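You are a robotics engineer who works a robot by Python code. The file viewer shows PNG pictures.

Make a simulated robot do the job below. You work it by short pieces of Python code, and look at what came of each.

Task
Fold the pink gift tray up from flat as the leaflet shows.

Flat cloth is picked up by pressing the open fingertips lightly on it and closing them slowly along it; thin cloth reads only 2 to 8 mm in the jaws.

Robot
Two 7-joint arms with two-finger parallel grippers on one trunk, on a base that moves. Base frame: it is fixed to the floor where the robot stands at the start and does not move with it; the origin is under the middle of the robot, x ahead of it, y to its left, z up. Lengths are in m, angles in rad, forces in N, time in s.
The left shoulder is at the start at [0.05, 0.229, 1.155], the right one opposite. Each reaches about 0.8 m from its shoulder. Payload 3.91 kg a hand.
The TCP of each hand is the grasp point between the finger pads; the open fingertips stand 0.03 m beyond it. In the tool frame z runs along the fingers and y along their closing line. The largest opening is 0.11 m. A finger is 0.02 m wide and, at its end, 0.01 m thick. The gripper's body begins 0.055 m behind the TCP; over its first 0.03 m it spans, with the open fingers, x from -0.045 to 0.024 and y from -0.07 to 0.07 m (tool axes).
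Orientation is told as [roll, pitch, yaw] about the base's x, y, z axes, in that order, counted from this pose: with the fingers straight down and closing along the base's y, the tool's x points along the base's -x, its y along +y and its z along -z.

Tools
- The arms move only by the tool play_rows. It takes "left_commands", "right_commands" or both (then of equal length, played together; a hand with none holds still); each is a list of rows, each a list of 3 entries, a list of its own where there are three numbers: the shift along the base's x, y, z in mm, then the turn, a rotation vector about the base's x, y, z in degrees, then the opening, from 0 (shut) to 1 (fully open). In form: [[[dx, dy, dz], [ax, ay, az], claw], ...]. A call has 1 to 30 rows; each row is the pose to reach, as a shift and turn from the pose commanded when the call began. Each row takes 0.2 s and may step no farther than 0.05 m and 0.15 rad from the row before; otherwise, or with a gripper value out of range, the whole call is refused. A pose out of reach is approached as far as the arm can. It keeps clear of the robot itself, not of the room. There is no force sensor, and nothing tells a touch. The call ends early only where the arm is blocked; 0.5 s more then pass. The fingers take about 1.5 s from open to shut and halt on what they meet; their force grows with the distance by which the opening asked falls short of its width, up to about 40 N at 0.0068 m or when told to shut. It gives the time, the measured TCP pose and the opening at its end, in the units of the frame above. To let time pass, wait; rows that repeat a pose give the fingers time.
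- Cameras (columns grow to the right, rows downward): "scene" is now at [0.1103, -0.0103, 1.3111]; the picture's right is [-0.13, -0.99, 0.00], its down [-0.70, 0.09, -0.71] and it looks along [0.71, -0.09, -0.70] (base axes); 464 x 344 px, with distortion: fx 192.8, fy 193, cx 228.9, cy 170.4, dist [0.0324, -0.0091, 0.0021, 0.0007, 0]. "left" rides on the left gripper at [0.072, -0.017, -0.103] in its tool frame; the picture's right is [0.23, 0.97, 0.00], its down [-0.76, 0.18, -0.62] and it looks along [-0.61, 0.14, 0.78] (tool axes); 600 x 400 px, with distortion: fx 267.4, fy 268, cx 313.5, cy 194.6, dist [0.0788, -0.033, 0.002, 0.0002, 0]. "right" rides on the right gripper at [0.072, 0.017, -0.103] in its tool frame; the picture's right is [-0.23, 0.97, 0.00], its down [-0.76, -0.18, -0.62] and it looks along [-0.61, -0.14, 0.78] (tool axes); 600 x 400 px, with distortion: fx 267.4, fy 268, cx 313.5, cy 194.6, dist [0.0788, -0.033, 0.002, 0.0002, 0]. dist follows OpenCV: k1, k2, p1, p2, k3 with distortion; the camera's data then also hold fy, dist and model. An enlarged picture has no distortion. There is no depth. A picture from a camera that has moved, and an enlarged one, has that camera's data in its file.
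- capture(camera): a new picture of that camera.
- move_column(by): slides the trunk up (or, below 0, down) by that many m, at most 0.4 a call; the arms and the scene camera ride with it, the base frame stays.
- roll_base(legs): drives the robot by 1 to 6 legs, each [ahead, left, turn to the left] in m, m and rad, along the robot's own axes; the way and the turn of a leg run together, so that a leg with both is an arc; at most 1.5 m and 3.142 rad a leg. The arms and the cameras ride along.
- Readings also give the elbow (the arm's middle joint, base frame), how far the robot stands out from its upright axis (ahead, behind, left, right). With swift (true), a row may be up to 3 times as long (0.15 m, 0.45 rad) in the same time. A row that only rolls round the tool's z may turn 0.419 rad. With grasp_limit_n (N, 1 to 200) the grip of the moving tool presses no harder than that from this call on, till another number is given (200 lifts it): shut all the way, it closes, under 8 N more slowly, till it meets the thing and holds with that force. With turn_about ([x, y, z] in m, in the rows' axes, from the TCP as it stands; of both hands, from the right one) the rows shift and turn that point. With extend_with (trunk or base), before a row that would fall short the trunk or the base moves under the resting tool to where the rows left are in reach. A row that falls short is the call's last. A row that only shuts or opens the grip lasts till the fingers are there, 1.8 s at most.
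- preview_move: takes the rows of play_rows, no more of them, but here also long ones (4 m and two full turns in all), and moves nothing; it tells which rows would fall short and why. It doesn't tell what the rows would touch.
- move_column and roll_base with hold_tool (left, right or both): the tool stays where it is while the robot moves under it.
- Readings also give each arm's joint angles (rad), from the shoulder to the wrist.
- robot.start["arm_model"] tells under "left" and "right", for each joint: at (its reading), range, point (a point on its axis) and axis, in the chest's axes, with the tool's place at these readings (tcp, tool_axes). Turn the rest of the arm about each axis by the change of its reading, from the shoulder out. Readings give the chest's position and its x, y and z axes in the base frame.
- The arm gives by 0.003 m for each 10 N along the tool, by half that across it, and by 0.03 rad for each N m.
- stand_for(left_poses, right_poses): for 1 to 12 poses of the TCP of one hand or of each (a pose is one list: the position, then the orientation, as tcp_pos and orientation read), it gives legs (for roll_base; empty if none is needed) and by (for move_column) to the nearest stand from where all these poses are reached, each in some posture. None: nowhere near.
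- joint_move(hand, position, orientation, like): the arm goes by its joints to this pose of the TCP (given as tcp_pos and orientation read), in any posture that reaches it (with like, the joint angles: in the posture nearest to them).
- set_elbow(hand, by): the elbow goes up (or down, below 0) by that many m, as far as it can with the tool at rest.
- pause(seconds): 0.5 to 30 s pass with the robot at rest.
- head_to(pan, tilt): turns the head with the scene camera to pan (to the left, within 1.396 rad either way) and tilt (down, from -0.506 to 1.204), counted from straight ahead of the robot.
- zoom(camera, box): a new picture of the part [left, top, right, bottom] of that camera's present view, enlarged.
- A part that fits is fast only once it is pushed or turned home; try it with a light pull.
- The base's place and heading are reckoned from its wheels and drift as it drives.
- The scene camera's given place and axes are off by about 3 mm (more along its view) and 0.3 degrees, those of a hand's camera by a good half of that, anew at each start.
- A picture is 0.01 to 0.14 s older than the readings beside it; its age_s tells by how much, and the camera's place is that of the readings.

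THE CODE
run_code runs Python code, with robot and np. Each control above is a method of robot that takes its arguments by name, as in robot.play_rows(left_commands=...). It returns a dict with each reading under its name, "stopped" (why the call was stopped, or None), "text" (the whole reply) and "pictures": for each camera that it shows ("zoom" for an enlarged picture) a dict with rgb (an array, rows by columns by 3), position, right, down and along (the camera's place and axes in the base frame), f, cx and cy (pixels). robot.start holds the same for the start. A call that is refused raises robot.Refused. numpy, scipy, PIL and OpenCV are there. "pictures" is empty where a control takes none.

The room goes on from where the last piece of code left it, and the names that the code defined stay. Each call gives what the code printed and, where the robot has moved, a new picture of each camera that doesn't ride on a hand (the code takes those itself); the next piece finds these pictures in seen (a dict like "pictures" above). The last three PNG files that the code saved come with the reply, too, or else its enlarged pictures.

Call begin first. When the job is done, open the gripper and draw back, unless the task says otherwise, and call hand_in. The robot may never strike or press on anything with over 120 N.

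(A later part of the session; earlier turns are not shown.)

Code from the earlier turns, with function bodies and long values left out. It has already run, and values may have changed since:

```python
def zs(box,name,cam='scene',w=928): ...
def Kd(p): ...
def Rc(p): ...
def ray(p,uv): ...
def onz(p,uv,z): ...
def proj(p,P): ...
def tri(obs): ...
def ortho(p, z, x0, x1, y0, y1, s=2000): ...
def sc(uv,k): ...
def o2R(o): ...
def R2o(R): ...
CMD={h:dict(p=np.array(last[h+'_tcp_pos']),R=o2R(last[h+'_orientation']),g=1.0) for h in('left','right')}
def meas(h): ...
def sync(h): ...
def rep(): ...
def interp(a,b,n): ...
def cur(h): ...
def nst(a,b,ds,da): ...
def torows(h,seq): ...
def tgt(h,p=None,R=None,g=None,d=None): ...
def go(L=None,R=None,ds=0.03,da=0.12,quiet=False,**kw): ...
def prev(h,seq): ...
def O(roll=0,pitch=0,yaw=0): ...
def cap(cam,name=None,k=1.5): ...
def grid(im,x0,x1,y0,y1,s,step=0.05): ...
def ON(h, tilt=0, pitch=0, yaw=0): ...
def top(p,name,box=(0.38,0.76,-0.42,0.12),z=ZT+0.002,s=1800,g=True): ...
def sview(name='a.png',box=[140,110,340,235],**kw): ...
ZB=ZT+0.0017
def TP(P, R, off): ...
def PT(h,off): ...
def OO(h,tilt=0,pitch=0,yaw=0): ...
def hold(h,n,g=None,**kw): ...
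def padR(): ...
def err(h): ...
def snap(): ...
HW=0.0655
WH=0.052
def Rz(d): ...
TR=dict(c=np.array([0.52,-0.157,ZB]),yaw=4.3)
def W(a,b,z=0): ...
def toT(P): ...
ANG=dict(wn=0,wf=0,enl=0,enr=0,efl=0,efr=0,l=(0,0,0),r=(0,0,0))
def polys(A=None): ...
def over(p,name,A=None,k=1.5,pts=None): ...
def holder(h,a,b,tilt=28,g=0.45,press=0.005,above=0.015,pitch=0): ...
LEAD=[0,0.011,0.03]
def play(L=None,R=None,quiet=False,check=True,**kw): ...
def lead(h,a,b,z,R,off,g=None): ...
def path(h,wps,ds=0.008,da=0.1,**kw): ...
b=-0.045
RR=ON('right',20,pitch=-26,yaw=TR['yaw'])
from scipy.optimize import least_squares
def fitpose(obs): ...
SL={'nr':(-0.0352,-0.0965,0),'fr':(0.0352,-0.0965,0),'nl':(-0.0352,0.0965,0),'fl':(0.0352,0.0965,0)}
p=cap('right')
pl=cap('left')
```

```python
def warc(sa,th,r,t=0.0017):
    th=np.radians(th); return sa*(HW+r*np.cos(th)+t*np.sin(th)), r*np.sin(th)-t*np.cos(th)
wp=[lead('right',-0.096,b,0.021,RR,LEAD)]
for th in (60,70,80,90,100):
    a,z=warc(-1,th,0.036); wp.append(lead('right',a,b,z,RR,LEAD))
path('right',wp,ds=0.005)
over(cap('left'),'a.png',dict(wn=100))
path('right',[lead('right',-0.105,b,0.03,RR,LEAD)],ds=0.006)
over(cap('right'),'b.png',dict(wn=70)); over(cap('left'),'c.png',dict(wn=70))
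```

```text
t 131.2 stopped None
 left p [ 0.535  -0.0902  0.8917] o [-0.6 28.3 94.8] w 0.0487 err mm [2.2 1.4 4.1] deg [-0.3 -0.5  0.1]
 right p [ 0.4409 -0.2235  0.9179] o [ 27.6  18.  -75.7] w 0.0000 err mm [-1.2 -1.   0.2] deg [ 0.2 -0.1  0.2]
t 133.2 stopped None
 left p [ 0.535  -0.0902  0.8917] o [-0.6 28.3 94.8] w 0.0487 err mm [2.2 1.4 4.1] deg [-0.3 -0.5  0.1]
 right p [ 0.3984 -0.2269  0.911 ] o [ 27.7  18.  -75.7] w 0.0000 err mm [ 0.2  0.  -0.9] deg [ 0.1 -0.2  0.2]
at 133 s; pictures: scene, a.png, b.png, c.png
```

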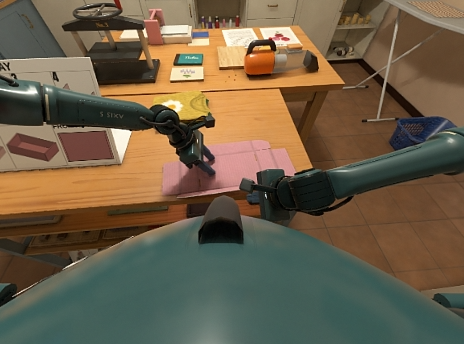

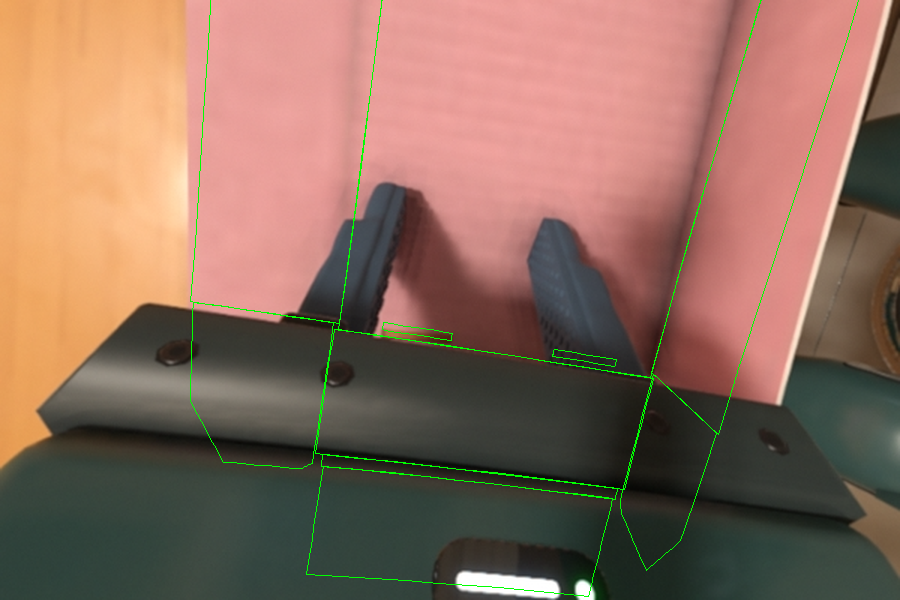

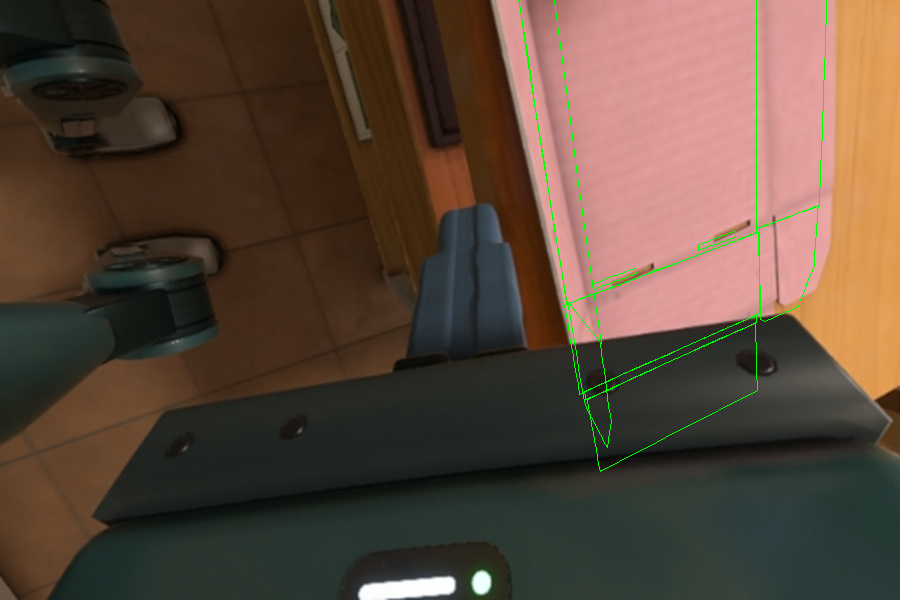

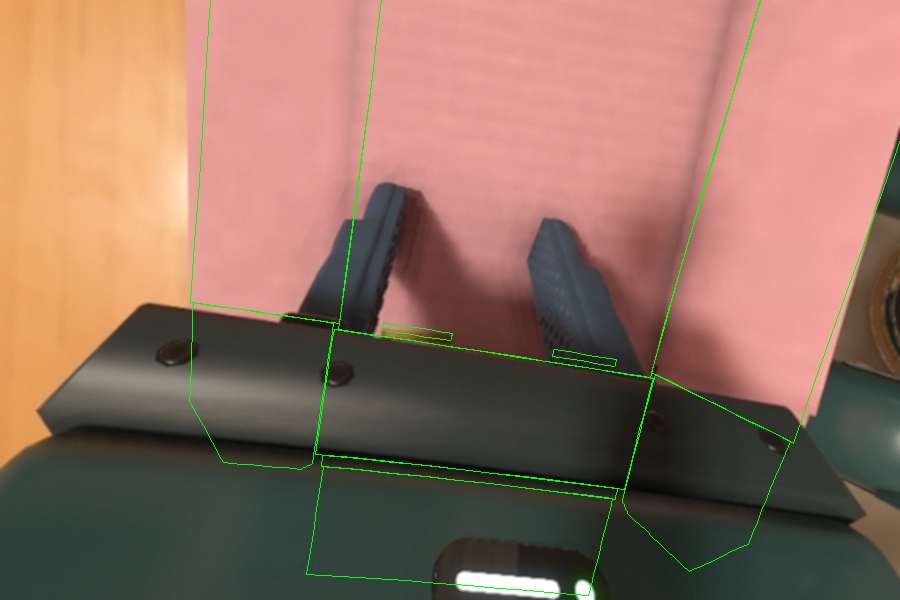

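```python
def wang(p,uv,sa,r=WH):
    o,v=ray(p,uv); o=toT(o); v=Rz(TR['yaw']).T@v
    o2=np.array([o[0]-sa*HW,o[2]]); v2=np.array([v[0],v[2]])
    ts=np.roots([v2@v2,2*o2@v2,o2@o2-r*r]); 
    return [ (round(float(np.degrees(np.arctan2((o2+t.real*v2)[1],sa*(o2+t.real*v2)[0]))),1)) for t in sorted(ts,key=lambda t:t.real)]
p=cap('right');pl=cap('left')
fitpose([(p,sc((633,275),1.5),SL['nr']),(p,sc((732,230),1.5),SL['fr']),(p,sc((774,216),1.5),(0.067,-0.099,0))])
print(wang(p,sc((530,170),1.5),-1),wang(pl,sc((870,215),1.5),-1))
over(p,'a.png',dict(wn=55));over(pl,'b.png',dict(wn=55))
```

```text
[-0.1 -0.1 -0.4  0.2  0.5 -0.1] {'c': array([ 0.52485661, -0.15838644,  0.8614    ]), 'yaw': np.float64(9.44433020855548)}
[46.5, -104.3] [64.7, 32.7]
at 133 s; pictures: a.png, b.png
```

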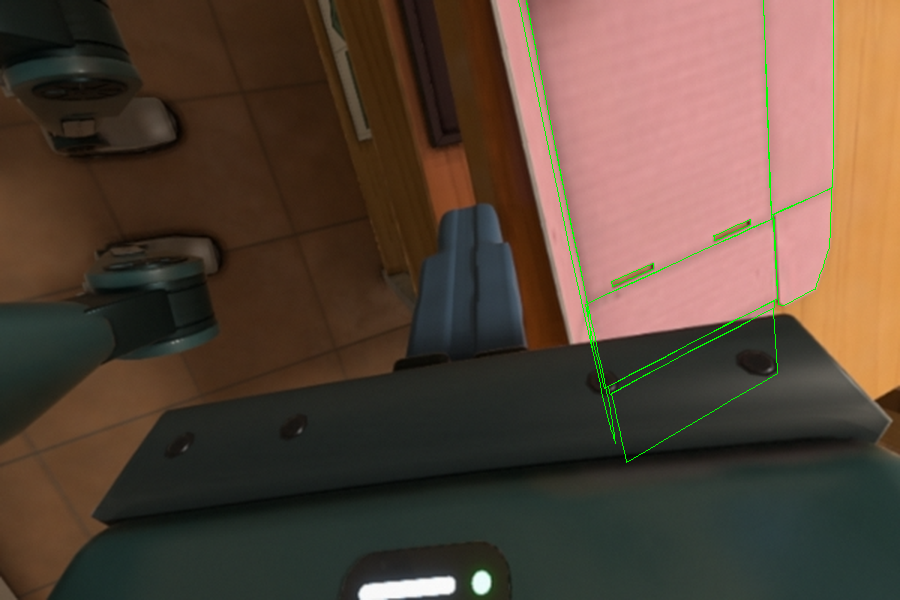

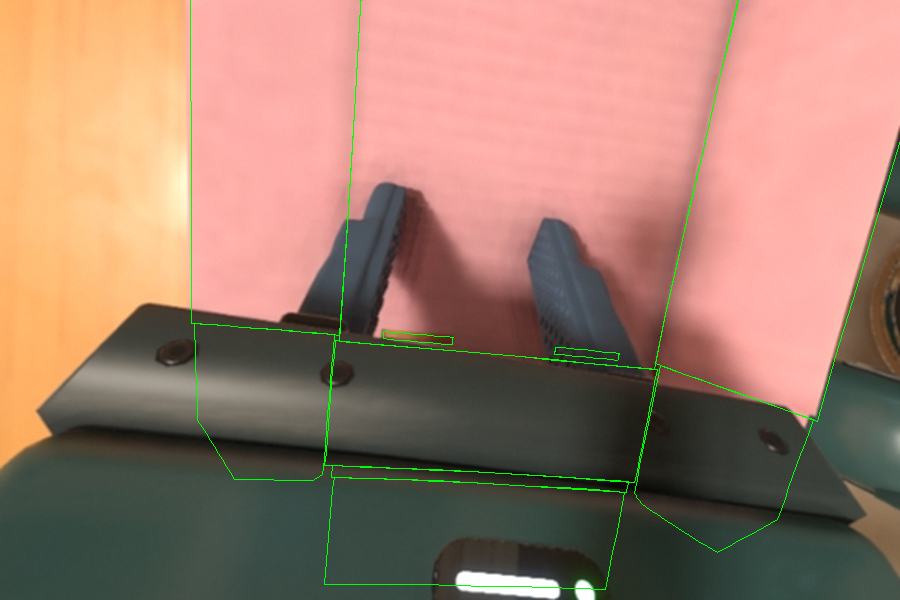

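```python
go(L=dict(d=[0,0.005,0.07]),ds=0.015,quiet=True)
go(L=dict(p=[0.50,0.06,1.05]),quiet=True)
def wgrip(h,sa,th,b=0,r=0.02,g=0,tilt=0,flip=False):
    # pinch pose on a long wall standing at angle th
    R=(OO if flip else ON)(h,tilt,pitch=-sa*(th-90),yaw=TR['yaw'])
    a,z=warc(sa,th,r,t=0.00085)
    return (TP(W(a,b,z),R,[0,0,0.03]),R,g)
path('right',[lead('right',-0.125,b,0.045,RR,LEAD)],ds=0.015,quiet=True)
path('right',[wgrip('right',-1,64,0,0.075,0.42)],ds=0.02,quiet=True)
path('right',[wgrip('right',-1,64,0,0.022,0.42)],ds=0.01)
over(cap('right'),'a.png',dict(wn=47))
```

```text
t 140.3 stopped None
 left p [0.5001 0.0634 1.0519] o [-0.2 28.  94.8] w 0.0492 err mm [0.1 3.4 1.9] deg [ 0.1 -0.1 -0.1]
 right p [ 0.4375 -0.1725  0.908 ] o [ 26.1   0.1 -80.4] w 0.0461 err mm [0.5 0.5 0.2] deg [ 0.1 -0.1  0.2]
at 140 s; pictures: scene, a.png
```

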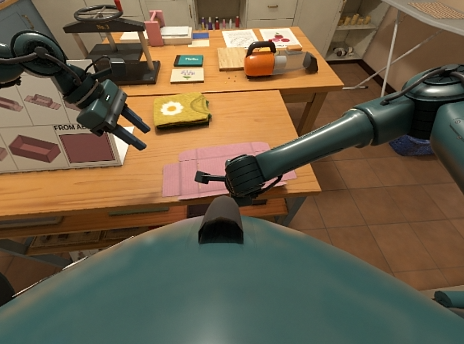

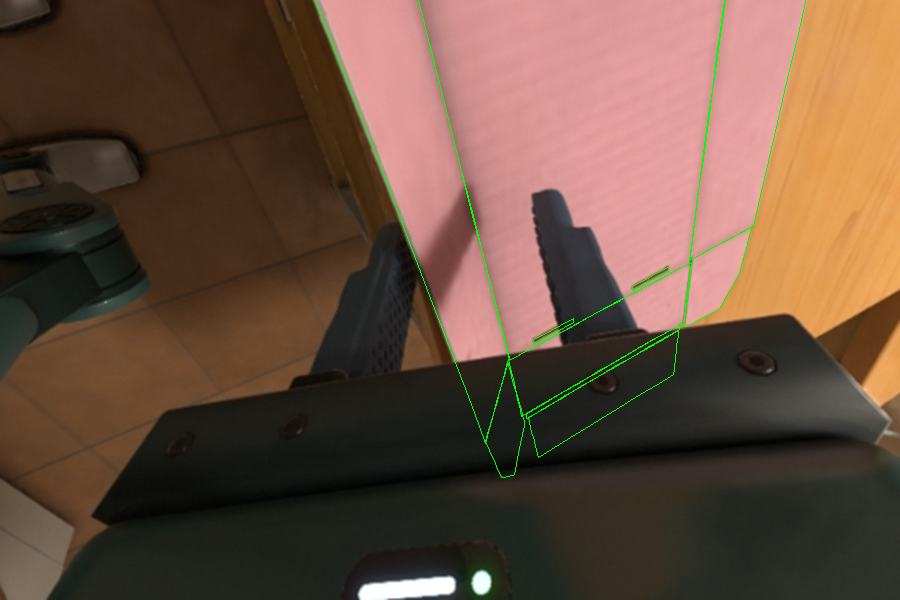

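```python
def grip(h,g,n=1,**kw):
    c=cur(h); return play(**{'L' if h=='left' else 'R':[(c[0],c[1],g)]*n},check=False,**kw)
path('right',[wgrip('right',-1,64,0,0.020,0.42)],quiet=True)
for g in (0.25,0.1,0.0): grip('right',g,quiet=True)
rep()
over(cap('right'),'a.png',dict(wn=64))
path('right',[wgrip('right',-1,th,0,0.020,0) for th in range(70,126,5)],da=0.1)
over(cap('right'),'b.png',dict(wn=125))
over(robot.zoom(camera='scene',box=[150,125,310,220])['pictures']['zoom'],'c.png',dict(wn=125),k=2)
```

```text
t 142.9 stopped None
 left p [0.4995 0.0638 1.0525] o [-0.2 28.  94.8] w 0.0492 err mm [-0.5  3.8  2.5] deg [-0.  -0.2 -0.2]
 right p [ 0.44   -0.1738  0.9123] o [ 27.2   0.4 -80.5] w 0.0007 err mm [ 2.1 -0.9  6.3] deg [ 0.6 -1.1  0.1]
t 146.0 stopped None
 left p [0.4994 0.0635 1.0529] o [-0.1 27.8 94.8] w 0.0492 err mm [-0.6  3.5  2.9] deg [ 0.2 -0.1 -0.2]
 right p [ 0.4916 -0.165   0.9075] o [-34.8   0.2 -80.7] w 0.0006 err mm [ 3.8 -0.5  4.7] deg [ 0.2 -0.1 -0.1]
at 146 s; pictures: scene, a.png, b.png, c.png
```

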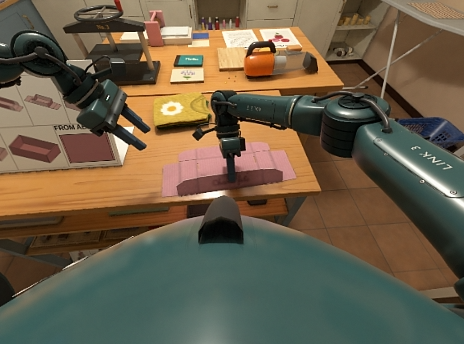

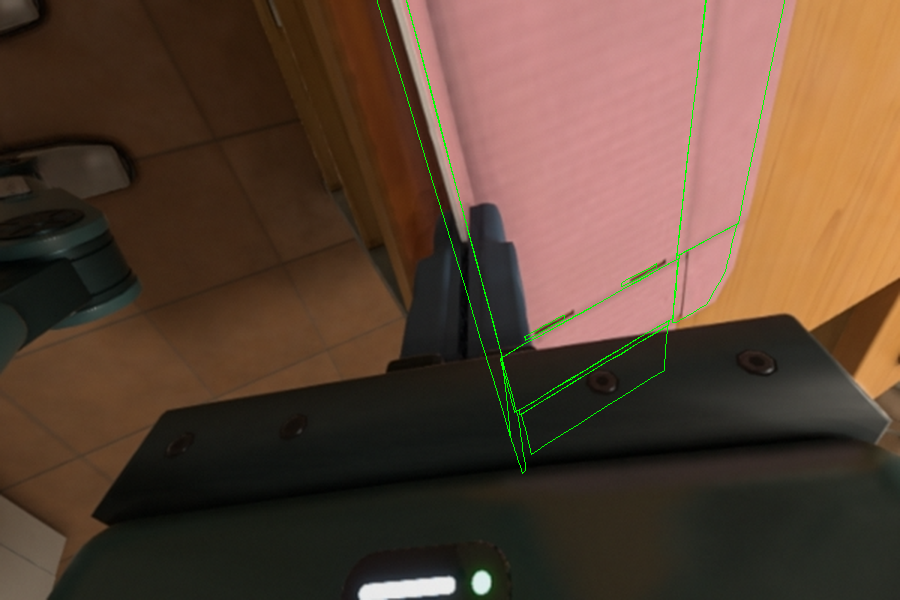

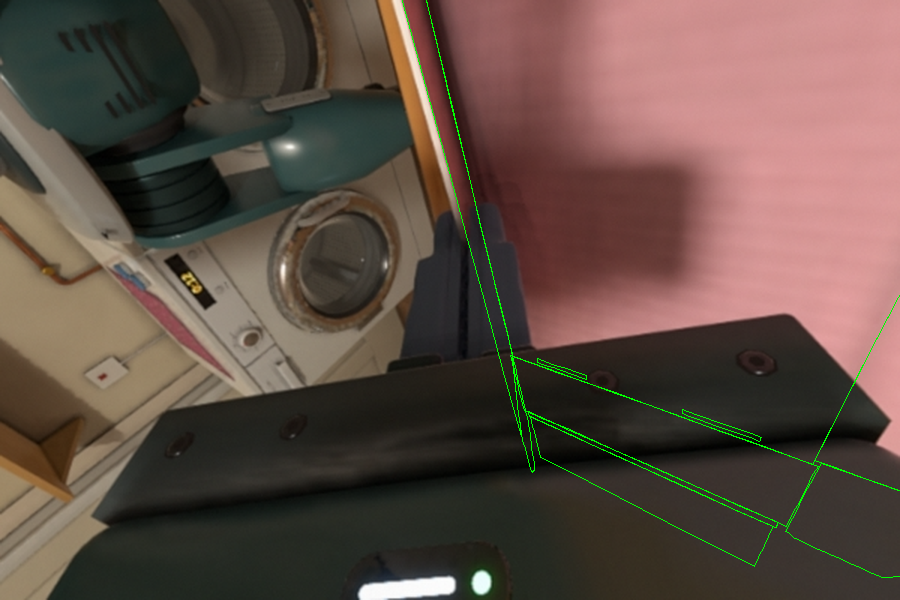

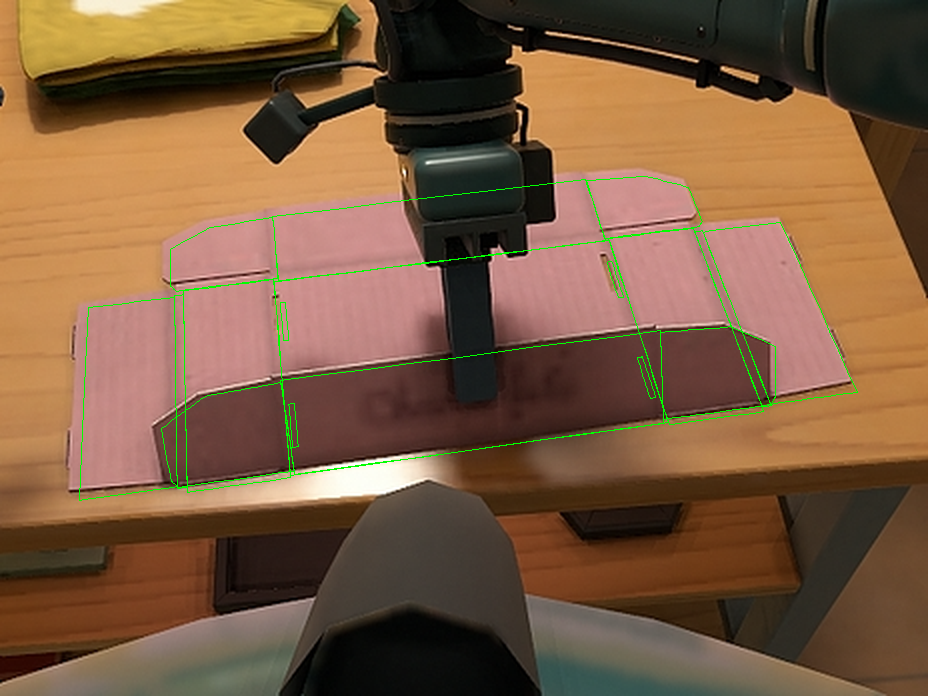

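```python
path('right',[wgrip('right',-1,th,0,0.024,0) for th in range(120,89,-5)],da=0.1)
grip('right',0.4)
path('right',[wgrip('right',-1,90,0,0.06,0.4)],ds=0.012)
p=cap('right');over(p,'a.png',dict(wn=90))
```

```text
t 147.7 stopped None
 left p [0.4994 0.0638 1.0526] o [-0.1 28.  94.8] w 0.0492 err mm [-0.6  3.8  2.6] deg [ 0.  -0.  -0.2]
 right p [ 0.4589 -0.1686  0.9179] o [  0.3   0.4 -80.5] w 0.0006 err mm [-0.5  0.7  2.5] deg [ 0.4 -0.2  0.1]
t 148.7 stopped None
 left p [0.4998 0.0637 1.0527] o [-0.1 28.  94.8] w 0.0492 err mm [-0.2  3.7  2.7] deg [ 0.  -0.1 -0.2]
 right p [ 0.46   -0.1703  0.9155] o [ -0.1   0.3 -80.6] w 0.0433 err mm [ 0.6 -1.   0.1] deg [ 0.3  0.2 -0. ]
t 149.9 stopped None
 left p [0.4997 0.0637 1.0525] o [-0.1 28.  94.8] w 0.0492 err mm [-0.3  3.7  2.5] deg [ 0.  -0.1 -0.2]
 right p [ 0.4608 -0.1689  0.9532] o [ -0.1  -0.1 -80.4] w 0.0433 err mm [1.4 0.4 1.8] deg [-0.1  0.1  0.2]
at 150 s; pictures: scene, a.png
```

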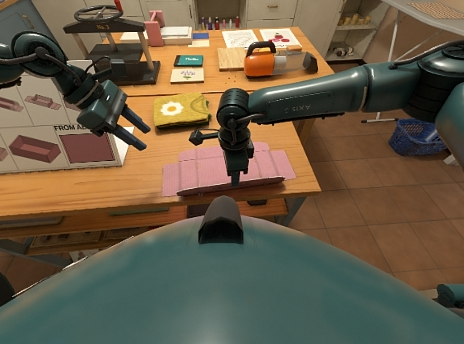

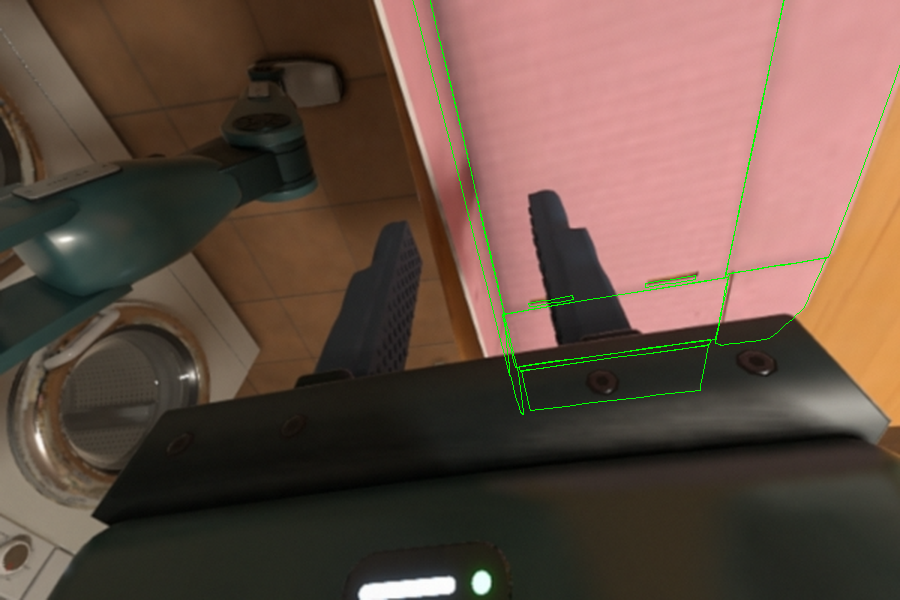

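```python
TR['c']+=np.array([0.001,0.001,0])
print(wang(p,sc((432,175),1.5),-1))
last=robot.pause(seconds=8)
p=cap('right');over(p,'a.png',dict(wn=78))
```

```text
[78.1, -56.4]
at 158 s; pictures: scene, a.png
```

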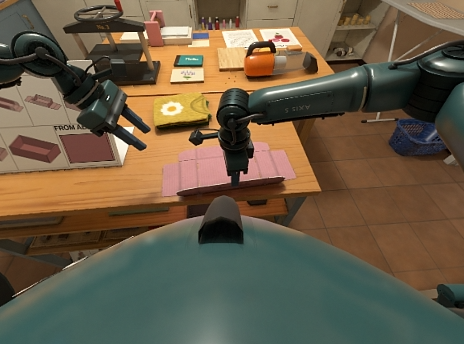

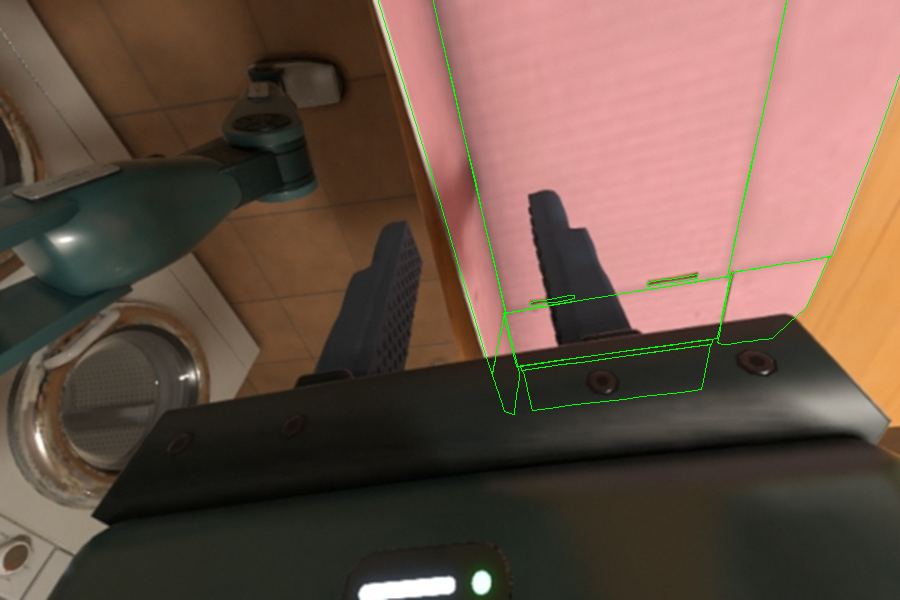

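```python
path('right',[wgrip('right',-1,82,0,0.06,0.3),wgrip('right',-1,82,0,0.027,0.3)],ds=0.012)
for g in (0.15,0.0): grip('right',g,quiet=True)
rep()
prev('right',[wgrip('right',-1,th,0,0.027,0) for th in range(85,141,5)])
```

```text
t 159.3 stopped None
 left p [0.4998 0.0636 1.0525] o [-0.1 28.  94.8] w 0.0492 err mm [-0.2  3.6  2.5] deg [ 0.  -0.1 -0.2]
 right p [ 0.451 -0.171  0.916] o [  8.3   0.1 -80.6] w 0.0333 err mm [-1.6 -1.4 -1.7] deg [ 0.2 -0.2 -0. ]
t 160.7 stopped None
 left p [0.4998 0.0637 1.0525] o [-0.1 28.  94.8] w 0.0492 err mm [-0.2  3.7  2.5] deg [ 0.  -0.1 -0.2]
 right p [ 0.451  -0.1708  0.9163] o [  8.3   0.1 -80.6] w 0.0010 err mm [-1.6 -1.2 -1.4] deg [ 0.2 -0.2 -0. ]
right hand would fall short: row 12 (row 12: joint 6 at its end (1 is at the shoulder); short by 0.006 m and 0.105 rad; no clear posture reaches the last pose from here; it does with the base 0.1 m ahead and 0.0 to the left; it does with the tool turned by [0.297, -0.332, -0.279] rad about the base axes; with extend_with the robot looks for a place from which the rows are in reach)
at 161 s; pictures: scene
```

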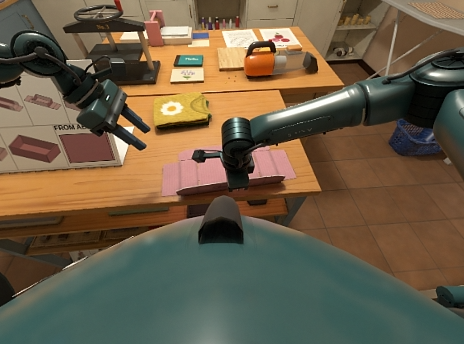

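```python
path('right',[wgrip('right',-1,90,0,0.027,0)],da=0.06,quiet=True)
go(R=dict(d=[0.02,-0.02,0.035]),ds=0.008)
TRs=dict(c=TR['c'].copy(),yaw=TR['yaw'])
TR['c']=TR['c']+np.array([0.02,-0.02,0.035])
over(cap('right'),'a.png',dict(wn=90))
over(robot.zoom(camera='scene',box=[150,115,320,220])['pictures']['zoom'],'c.png',dict(wn=90),k=2)
```

```text
t 163.2 stopped None
 left p [0.4998 0.0637 1.0524] o [-0.1 28.  94.8] w 0.0492 err mm [-0.2  3.7  2.4] deg [ 0.  -0.1 -0.2]
 right p [ 0.4815 -0.1881  0.9533] o [  0.2   0.2 -80.4] w 0.0011 err mm [ 1.1  0.2 -0.1] deg [ 0.2 -0.2  0.1]
at 163 s; pictures: scene, a.png, c.png
```

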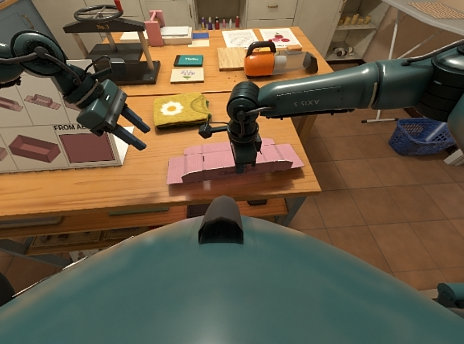

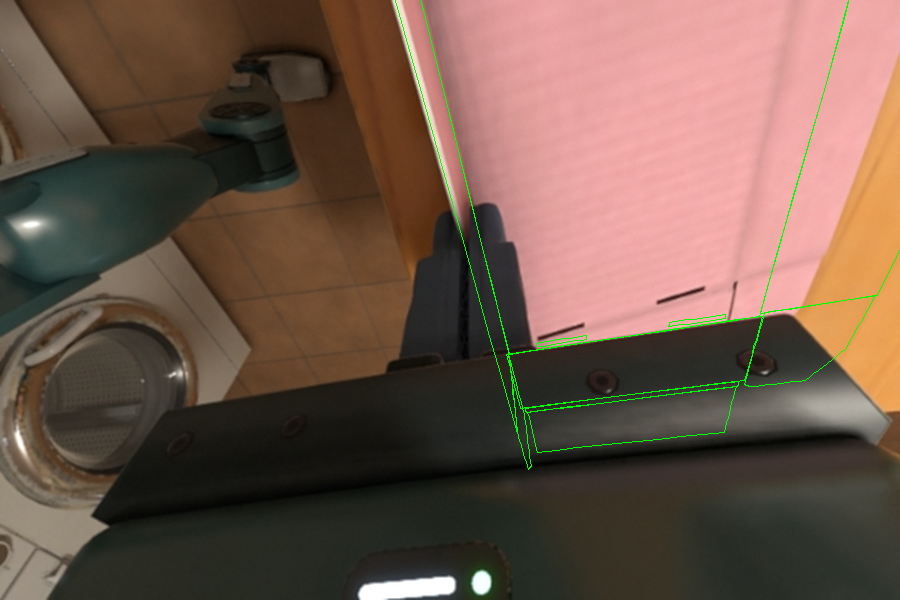

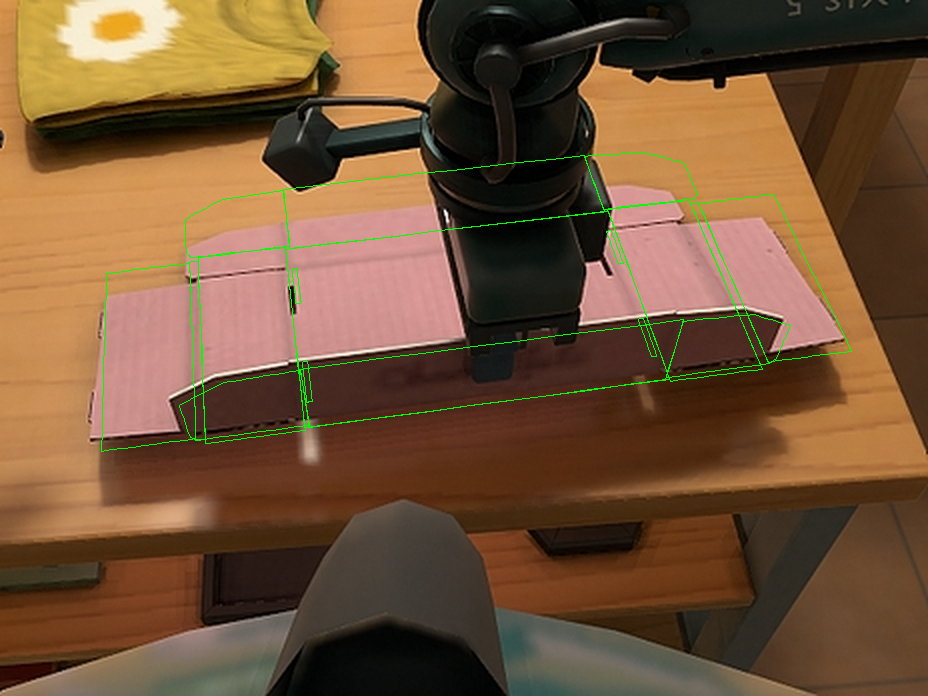

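```python
def carry(h,c,yaw,ds=0.015,da=0.1,**kw):
    # move the held tray frame to (c,yaw)
    p,R,g=cur(h); pl=toT(p); Rl=Rz(TR['yaw']).T@R
    c0=TR['c'].copy();y0=TR['yaw'];c=np.array(c,float)
    n=max(1,int(np.ceil(max(np.linalg.norm(c-c0)/ds,abs(np.radians(yaw-y0))/da))))
    seq=[(c0+(c-c0)*t+Rz(y0+(yaw-y0)*t)@pl,Rz(y0+(yaw-y0)*t)@Rl,g) for t in np.arange(1,n+1)/n]
    play(**{'L' if h=='left' else 'R':seq},**kw); TR['c']=c;TR['yaw']=yaw
carry('right',[0.535,-0.21,ZB+0.045],-85)
carry('right',[0.535,-0.21,ZB],-85,ds=0.008)
path('right',[wgrip('right',-1,th,0,0.027,0) for th in range(95,141,5)],da=0.1)
over(robot.zoom(camera='scene',box=[150,100,340,240])['pictures']['zoom'],'c.png',dict(wn=140),k=2)
```

```text
t 167.1 stopped None
 left p [0.5    0.0636 1.0521] o [-0.1 28.  94.8] w 0.0492 err mm [0.  3.6 2.1] deg [ 0.  -0.1 -0.2]
 right p [ 0.5295 -0.1444  0.9606] o [   0.     0.  -174.9] w 0.0011 err mm [ 0.3 -0.5 -2.8] deg [ 0.  -0.   0.1]
t 168.8 stopped None
 left p [0.5    0.0635 1.0522] o [-0.1 28.  94.8] w 0.0492 err mm [0.  3.5 2.2] deg [ 0.  -0.1 -0.2]
 right p [ 0.53   -0.1449  0.9181] o [ 1.000e-01  1.000e-01 -1.749e+02] w 0.0011 err mm [ 0.8 -1.  -0.3] deg [-0.1 -0.1  0.1]
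t 171.3 stopped None
 left p [0.4999 0.0636 1.0522] o [-0.1 28.  94.8] w 0.0492 err mm [-0.1  3.6  2.2] deg [ 0.  -0.1 -0.2]
 right p [ 0.5331 -0.1887  0.8988] o [-4.97e+01  1.00e-01 -1.75e+02] w 0.0011 err mm [ 0.1 -1.   0.1] deg [-0.3 -0.1  0. ]
at 171 s; pictures: scene, c.png
```

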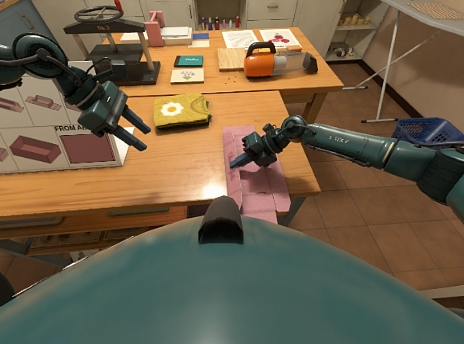

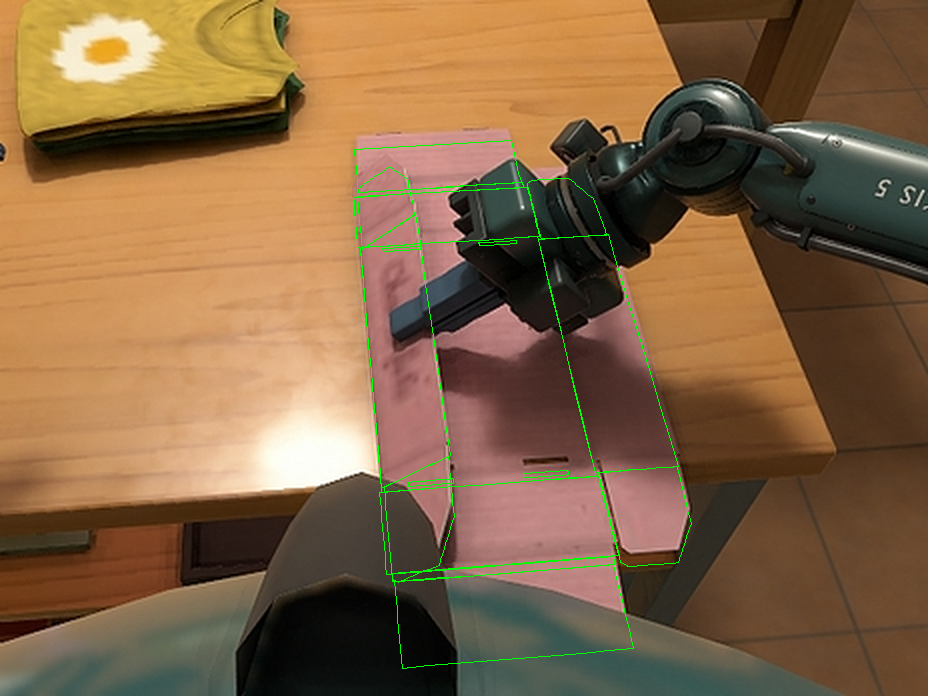

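```python
path('right',[wgrip('right',-1,th,0,0.027,0) for th in range(135,89,-5)],da=0.1,quiet=True)
carry('right',[0.535,-0.21,ZB+0.03],-85,ds=0.01,quiet=True)
carry('right',[0.522,-0.19,ZB+0.03],-175)
print(last['right_joint angles'])
carry('right',[0.522,-0.19,ZB],-175,ds=0.008)
grip('right',0.35,quiet=True)
TR['yaw']=5.0
go(R=dict(d=[0,0,0.045]),ds=0.012)
p=cap('right');over(p,'a.png',dict(wf=90))
```

```text
t 178.7 stopped None
 left p [0.5    0.0635 1.052 ] o [-0.1 28.  94.8] w 0.0492 err mm [0.  3.5 2. ] deg [-0.  -0.1 -0.1]
 right p [ 0.5879 -0.1845  0.9482] o [-0.1  0.  94.8] w 0.0007 err mm [-0.2 -0.3 -0.2] deg [ 0.  -0.1 -0.2]
[1.569, 0.157, -1.88, 1.159, -1.449, 1.286, 2.48]
t 179.9 stopped None
 left p [0.4999 0.0636 1.0522] o [ 0.  27.8 94.8] w 0.0492 err mm [-0.1  3.6  2.2] deg [ 0.2  0.  -0.2]
 right p [ 0.5889 -0.1833  0.9173] o [-0.1  0.2 94.8] w 0.0007 err mm [ 0.8  0.9 -1.1] deg [-0.2 -0.1 -0.2]
t 181.8 stopped None
 left p [0.4999 0.0635 1.0522] o [ 0.  27.8 94.8] w 0.0492 err mm [-0.1  3.5  2.2] deg [ 0.2  0.  -0.2]
 right p [ 0.5879 -0.1839  0.962 ] o [-0.2  0.2 94.8] w 0.0385 err mm [-0.2  0.3 -1.4] deg [-0.2 -0.2 -0.2]
at 182 s; pictures: scene, a.png
```

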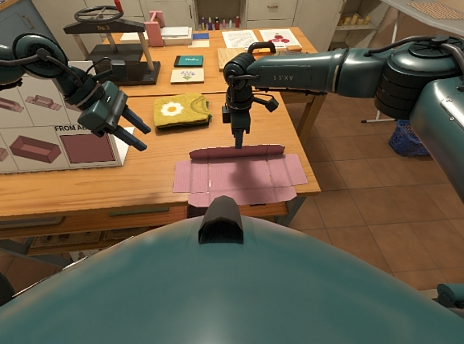

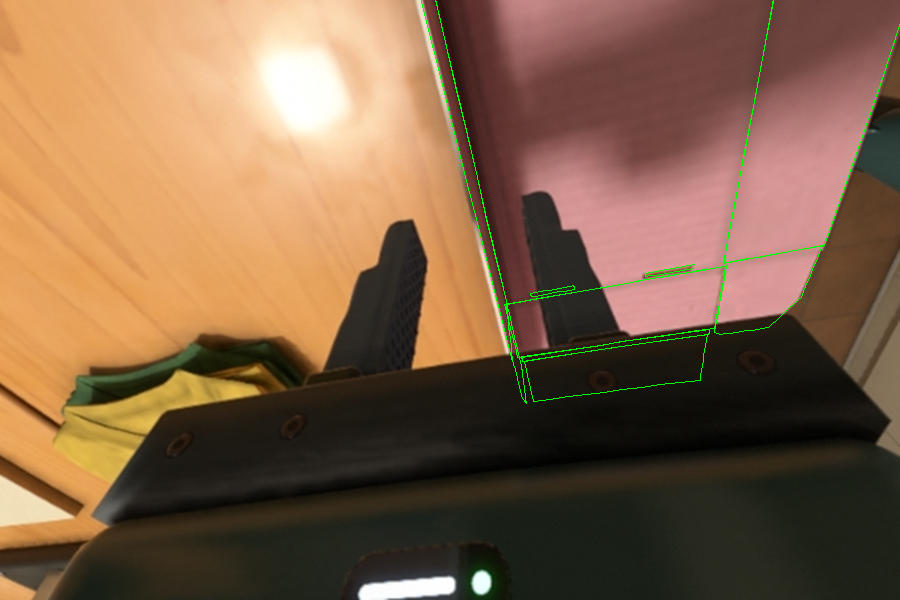

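```python
go(R=dict(p=[0.52,-0.30,1.02]),quiet=True)
go(R=dict(R=O(0,0,-180)),quiet=True,da=0.14)
go(R=dict(p=[0.46,-0.28,1.0],R=ON('right',22,pitch=-10,yaw=5),g=0),quiet=True,da=0.14)
ANG['wf']=90
RL=ON('left',28,yaw=5)
go(L=dict(p=TP(W(0.026,0.015,0.08),RL,[-0.01,0,0.03]),R=RL,g=0.27),quiet=True)
holder('left',0.026,0.015,g=0.27,press=0.006)
over(cap('left'),'a.png')
RR=ON('right',22,pitch=-26,yaw=TR['yaw']); LEAD=[-0.01,0.011,0.03]; b=-0.005
path('right',[lead('right',-0.14,b,0.03,RR,LEAD,0)],ds=0.025,quiet=True)
path('right',[lead('right',-0.14,b,-0.024,RR,LEAD)],ds=0.015)
over(cap('right'),'b.png')
```

```text
t 193.8 stopped None
 left p [ 0.5455 -0.1671  0.8921] o [-0.2 28.4 95.1] w 0.0302 err mm [-0.6  0.5  5.5] deg [-0.4 -0.2  0.2]
 right p [ 0.459  -0.2815  1.0003] o [ 10.9  21.6 -81. ] w 0.0002 err mm [-1.  -1.5  0.3] deg [-0.  -0.1 -0.1]
t 197.3 stopped None
 left p [ 0.5456 -0.1672  0.8921] o [-0.1 28.4 95.1] w 0.0302 err mm [-0.5  0.4  5.5] deg [-0.4 -0.1  0.1]
 right p [ 0.3612 -0.212   0.8631] o [ 27.7  19.6 -75.1] w 0.0002 err mm [ 1.7 -0.8  2.2] deg [-0.1 -0.  -0.2]
at 197 s; pictures: scene, a.png, b.png
```

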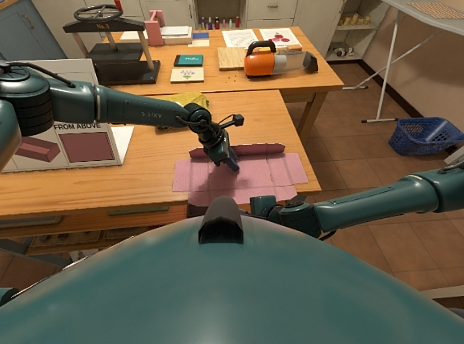

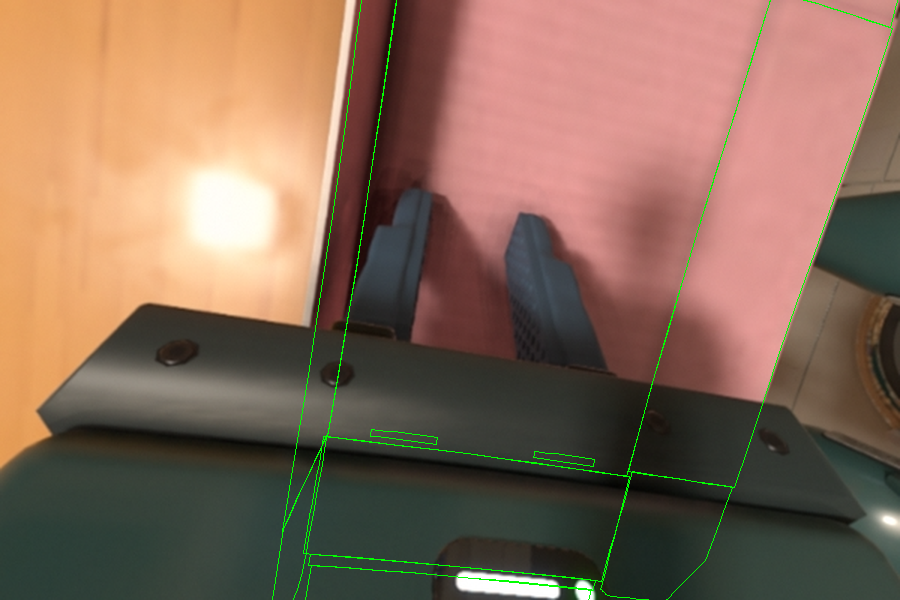

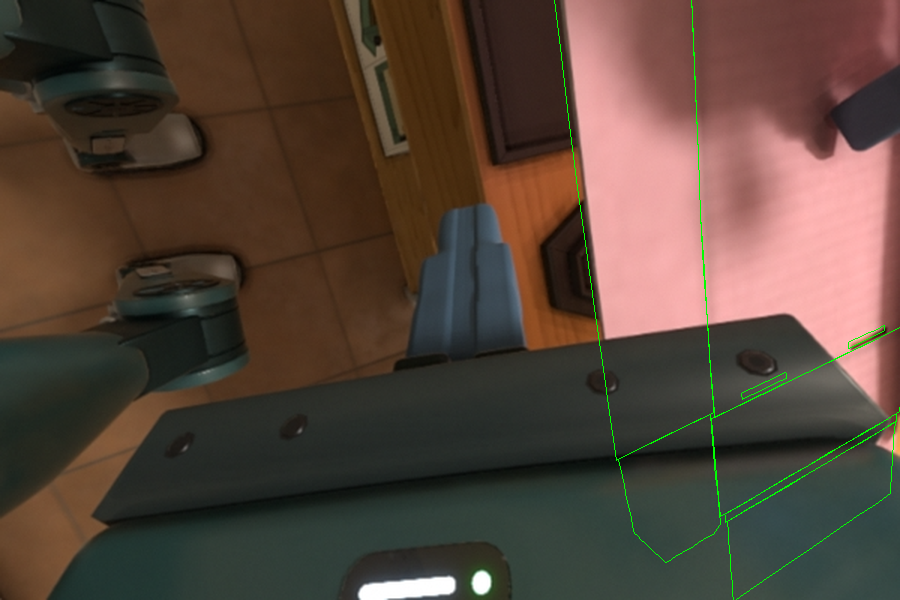

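```python
wp=[lead('right',-0.107,b,-0.024,RR,LEAD),lead('right',-0.103,b,-0.006,RR,LEAD),lead('right',-0.101,b,0.01,RR,LEAD),lead('right',-0.095,b,0.02,RR,LEAD)]
for th in (60,70,80,90,100):
    a,z=warc(-1,th,0.037); wp.append(lead('right',a,b,z,RR,LEAD))
path('right',wp,ds=0.005)
over(cap('left'),'a.png',dict(wn=100));over(cap('right'),'b.png',dict(wn=100))
```

```text
t 203.4 stopped None
 left p [ 0.5461 -0.1671  0.8931] o [-0.2 28.6 95.3] w 0.0301 err mm [-0.   0.5  6.5] deg [-0.6 -0.3  0.4]
 right p [ 0.4378 -0.2043  0.923 ] o [ 27.7  19.8 -75.1] w 0.0002 err mm [-0.7  0.   1.3] deg [ 0.1  0.1 -0.1]
at 203 s; pictures: scene, a.png, b.png
```

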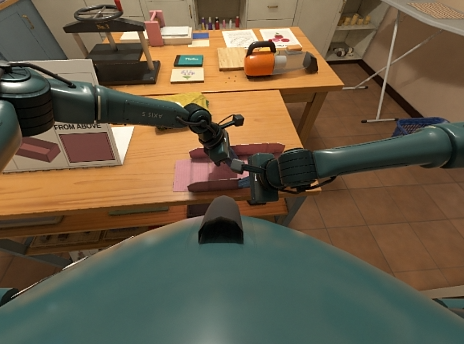

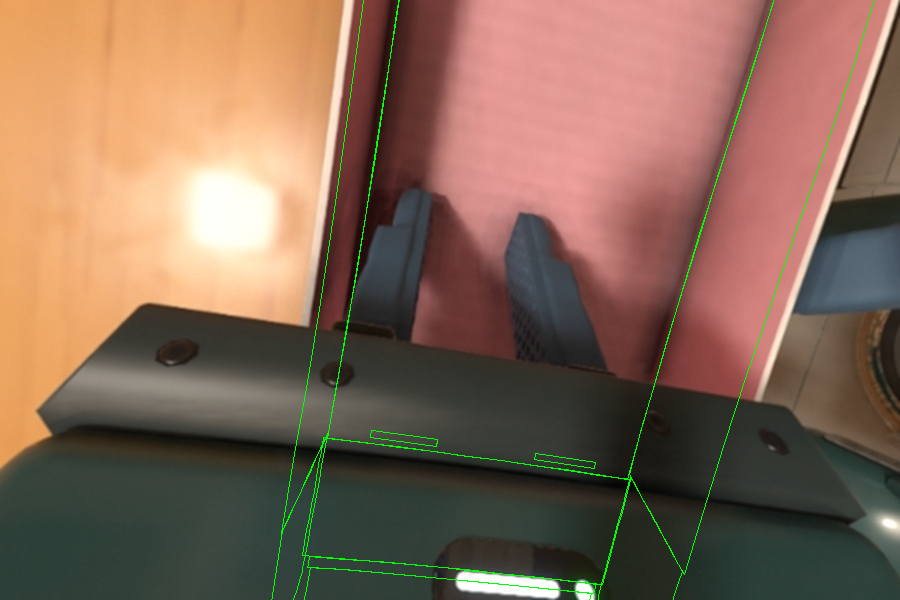

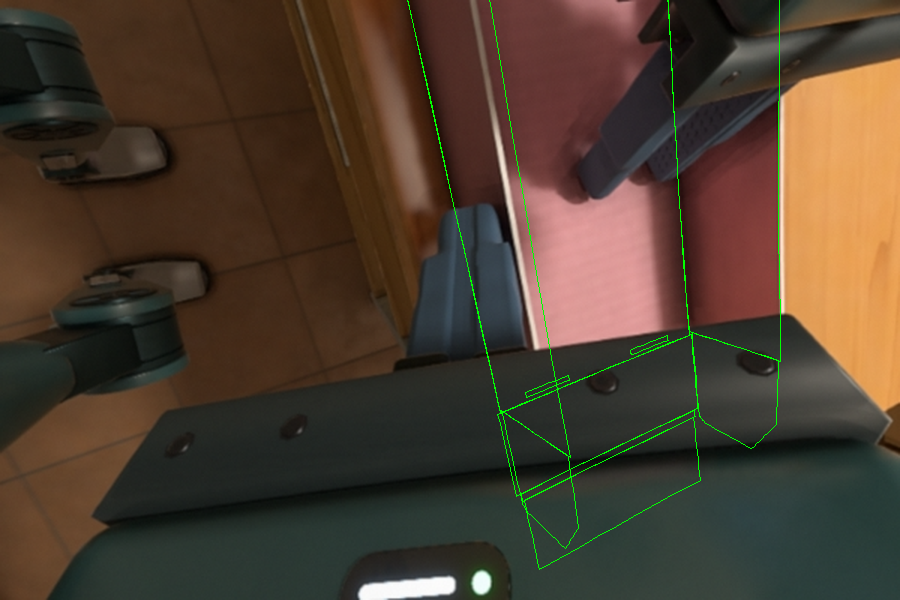

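```python
wp=[]
for th in (110,120,130,137,143):
    a,z=warc(-1,th,0.038); wp.append(lead('right',a,b,z,RR,LEAD))
path('right',wp,ds=0.005)
p=cap('right');pl=cap('left')
over(pl,'a.png',dict(wn=140));over(p,'b.png',dict(wn=140))
```

```text
t 205.3 stopped None
 left p [ 0.5461 -0.1671  0.8931] o [-0.2 28.6 95.3] w 0.0301 err mm [-0.   0.5  6.5] deg [-0.6 -0.3  0.4]
 right p [ 0.464  -0.2018  0.9109] o [ 28.1  19.7 -74.9] w 0.0002 err mm [1.1 0.4 1.7] deg [ 0.1 -0.4 -0.1]
at 205 s; pictures: scene, a.png, b.png
```

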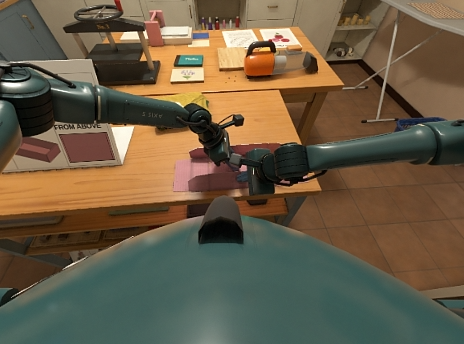

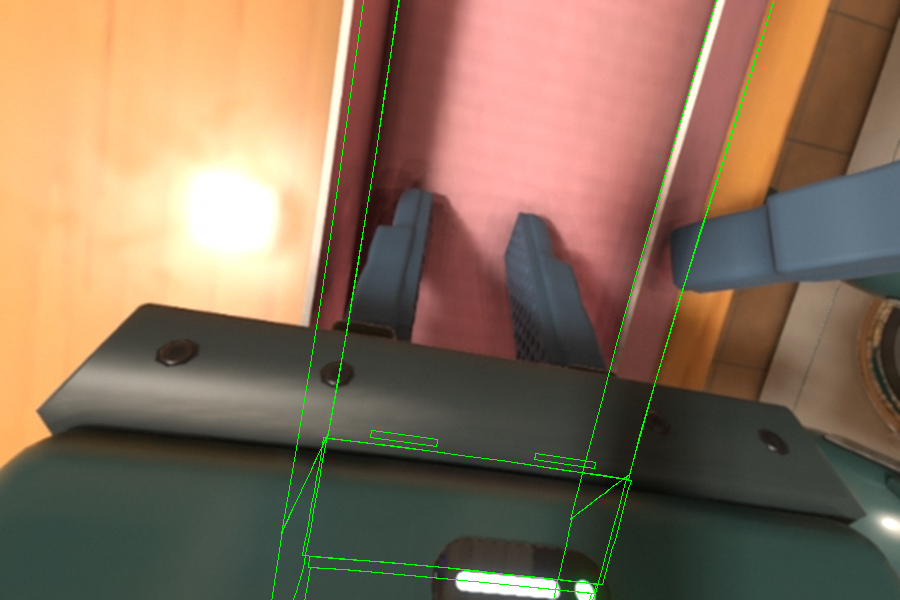

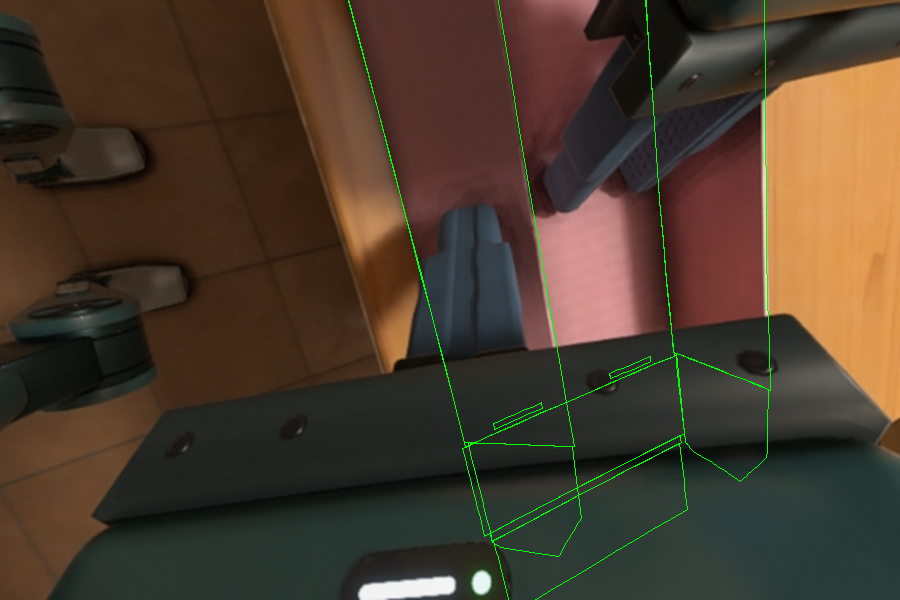

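```python
wp=[]
for th in (130,115,100,85,70):
    a,z=warc(-1,th,0.040); wp.append(lead('right',a,b,z,RR,LEAD))
path('right',wp,ds=0.008,quiet=True)
path('right',[lead('right',-0.09,b-0.02,0.08,RR,LEAD)],ds=0.015,quiet=True)
go(L=dict(d=[0,0.015,0.075]),ds=0.012,quiet=True)
go(L=dict(p=W(0,0.12,0.14),g=1),R=dict(p=W(0,-0.12,0.14),R=ON('right',28,yaw=5),g=1))
ANG['wn']=90
p=cap('right');pl=cap('left')
over(pl,'a.png');over(p,'b.png')
```

```text
t 213.1 stopped None
 left p [ 0.5108 -0.0694  1.003 ] o [-0.2 28.  95.1] w 0.1097 err mm [-0.7  1.1  1.6] deg [-0.  -0.2  0.1]
 right p [ 0.5333 -0.312   1.0007] o [  0.1  28.  -84.9] w 0.1098 err mm [ 0.8 -2.5 -0.7] deg [-0.  -0.1  0. ]
at 213 s; pictures: scene, a.png, b.png
```

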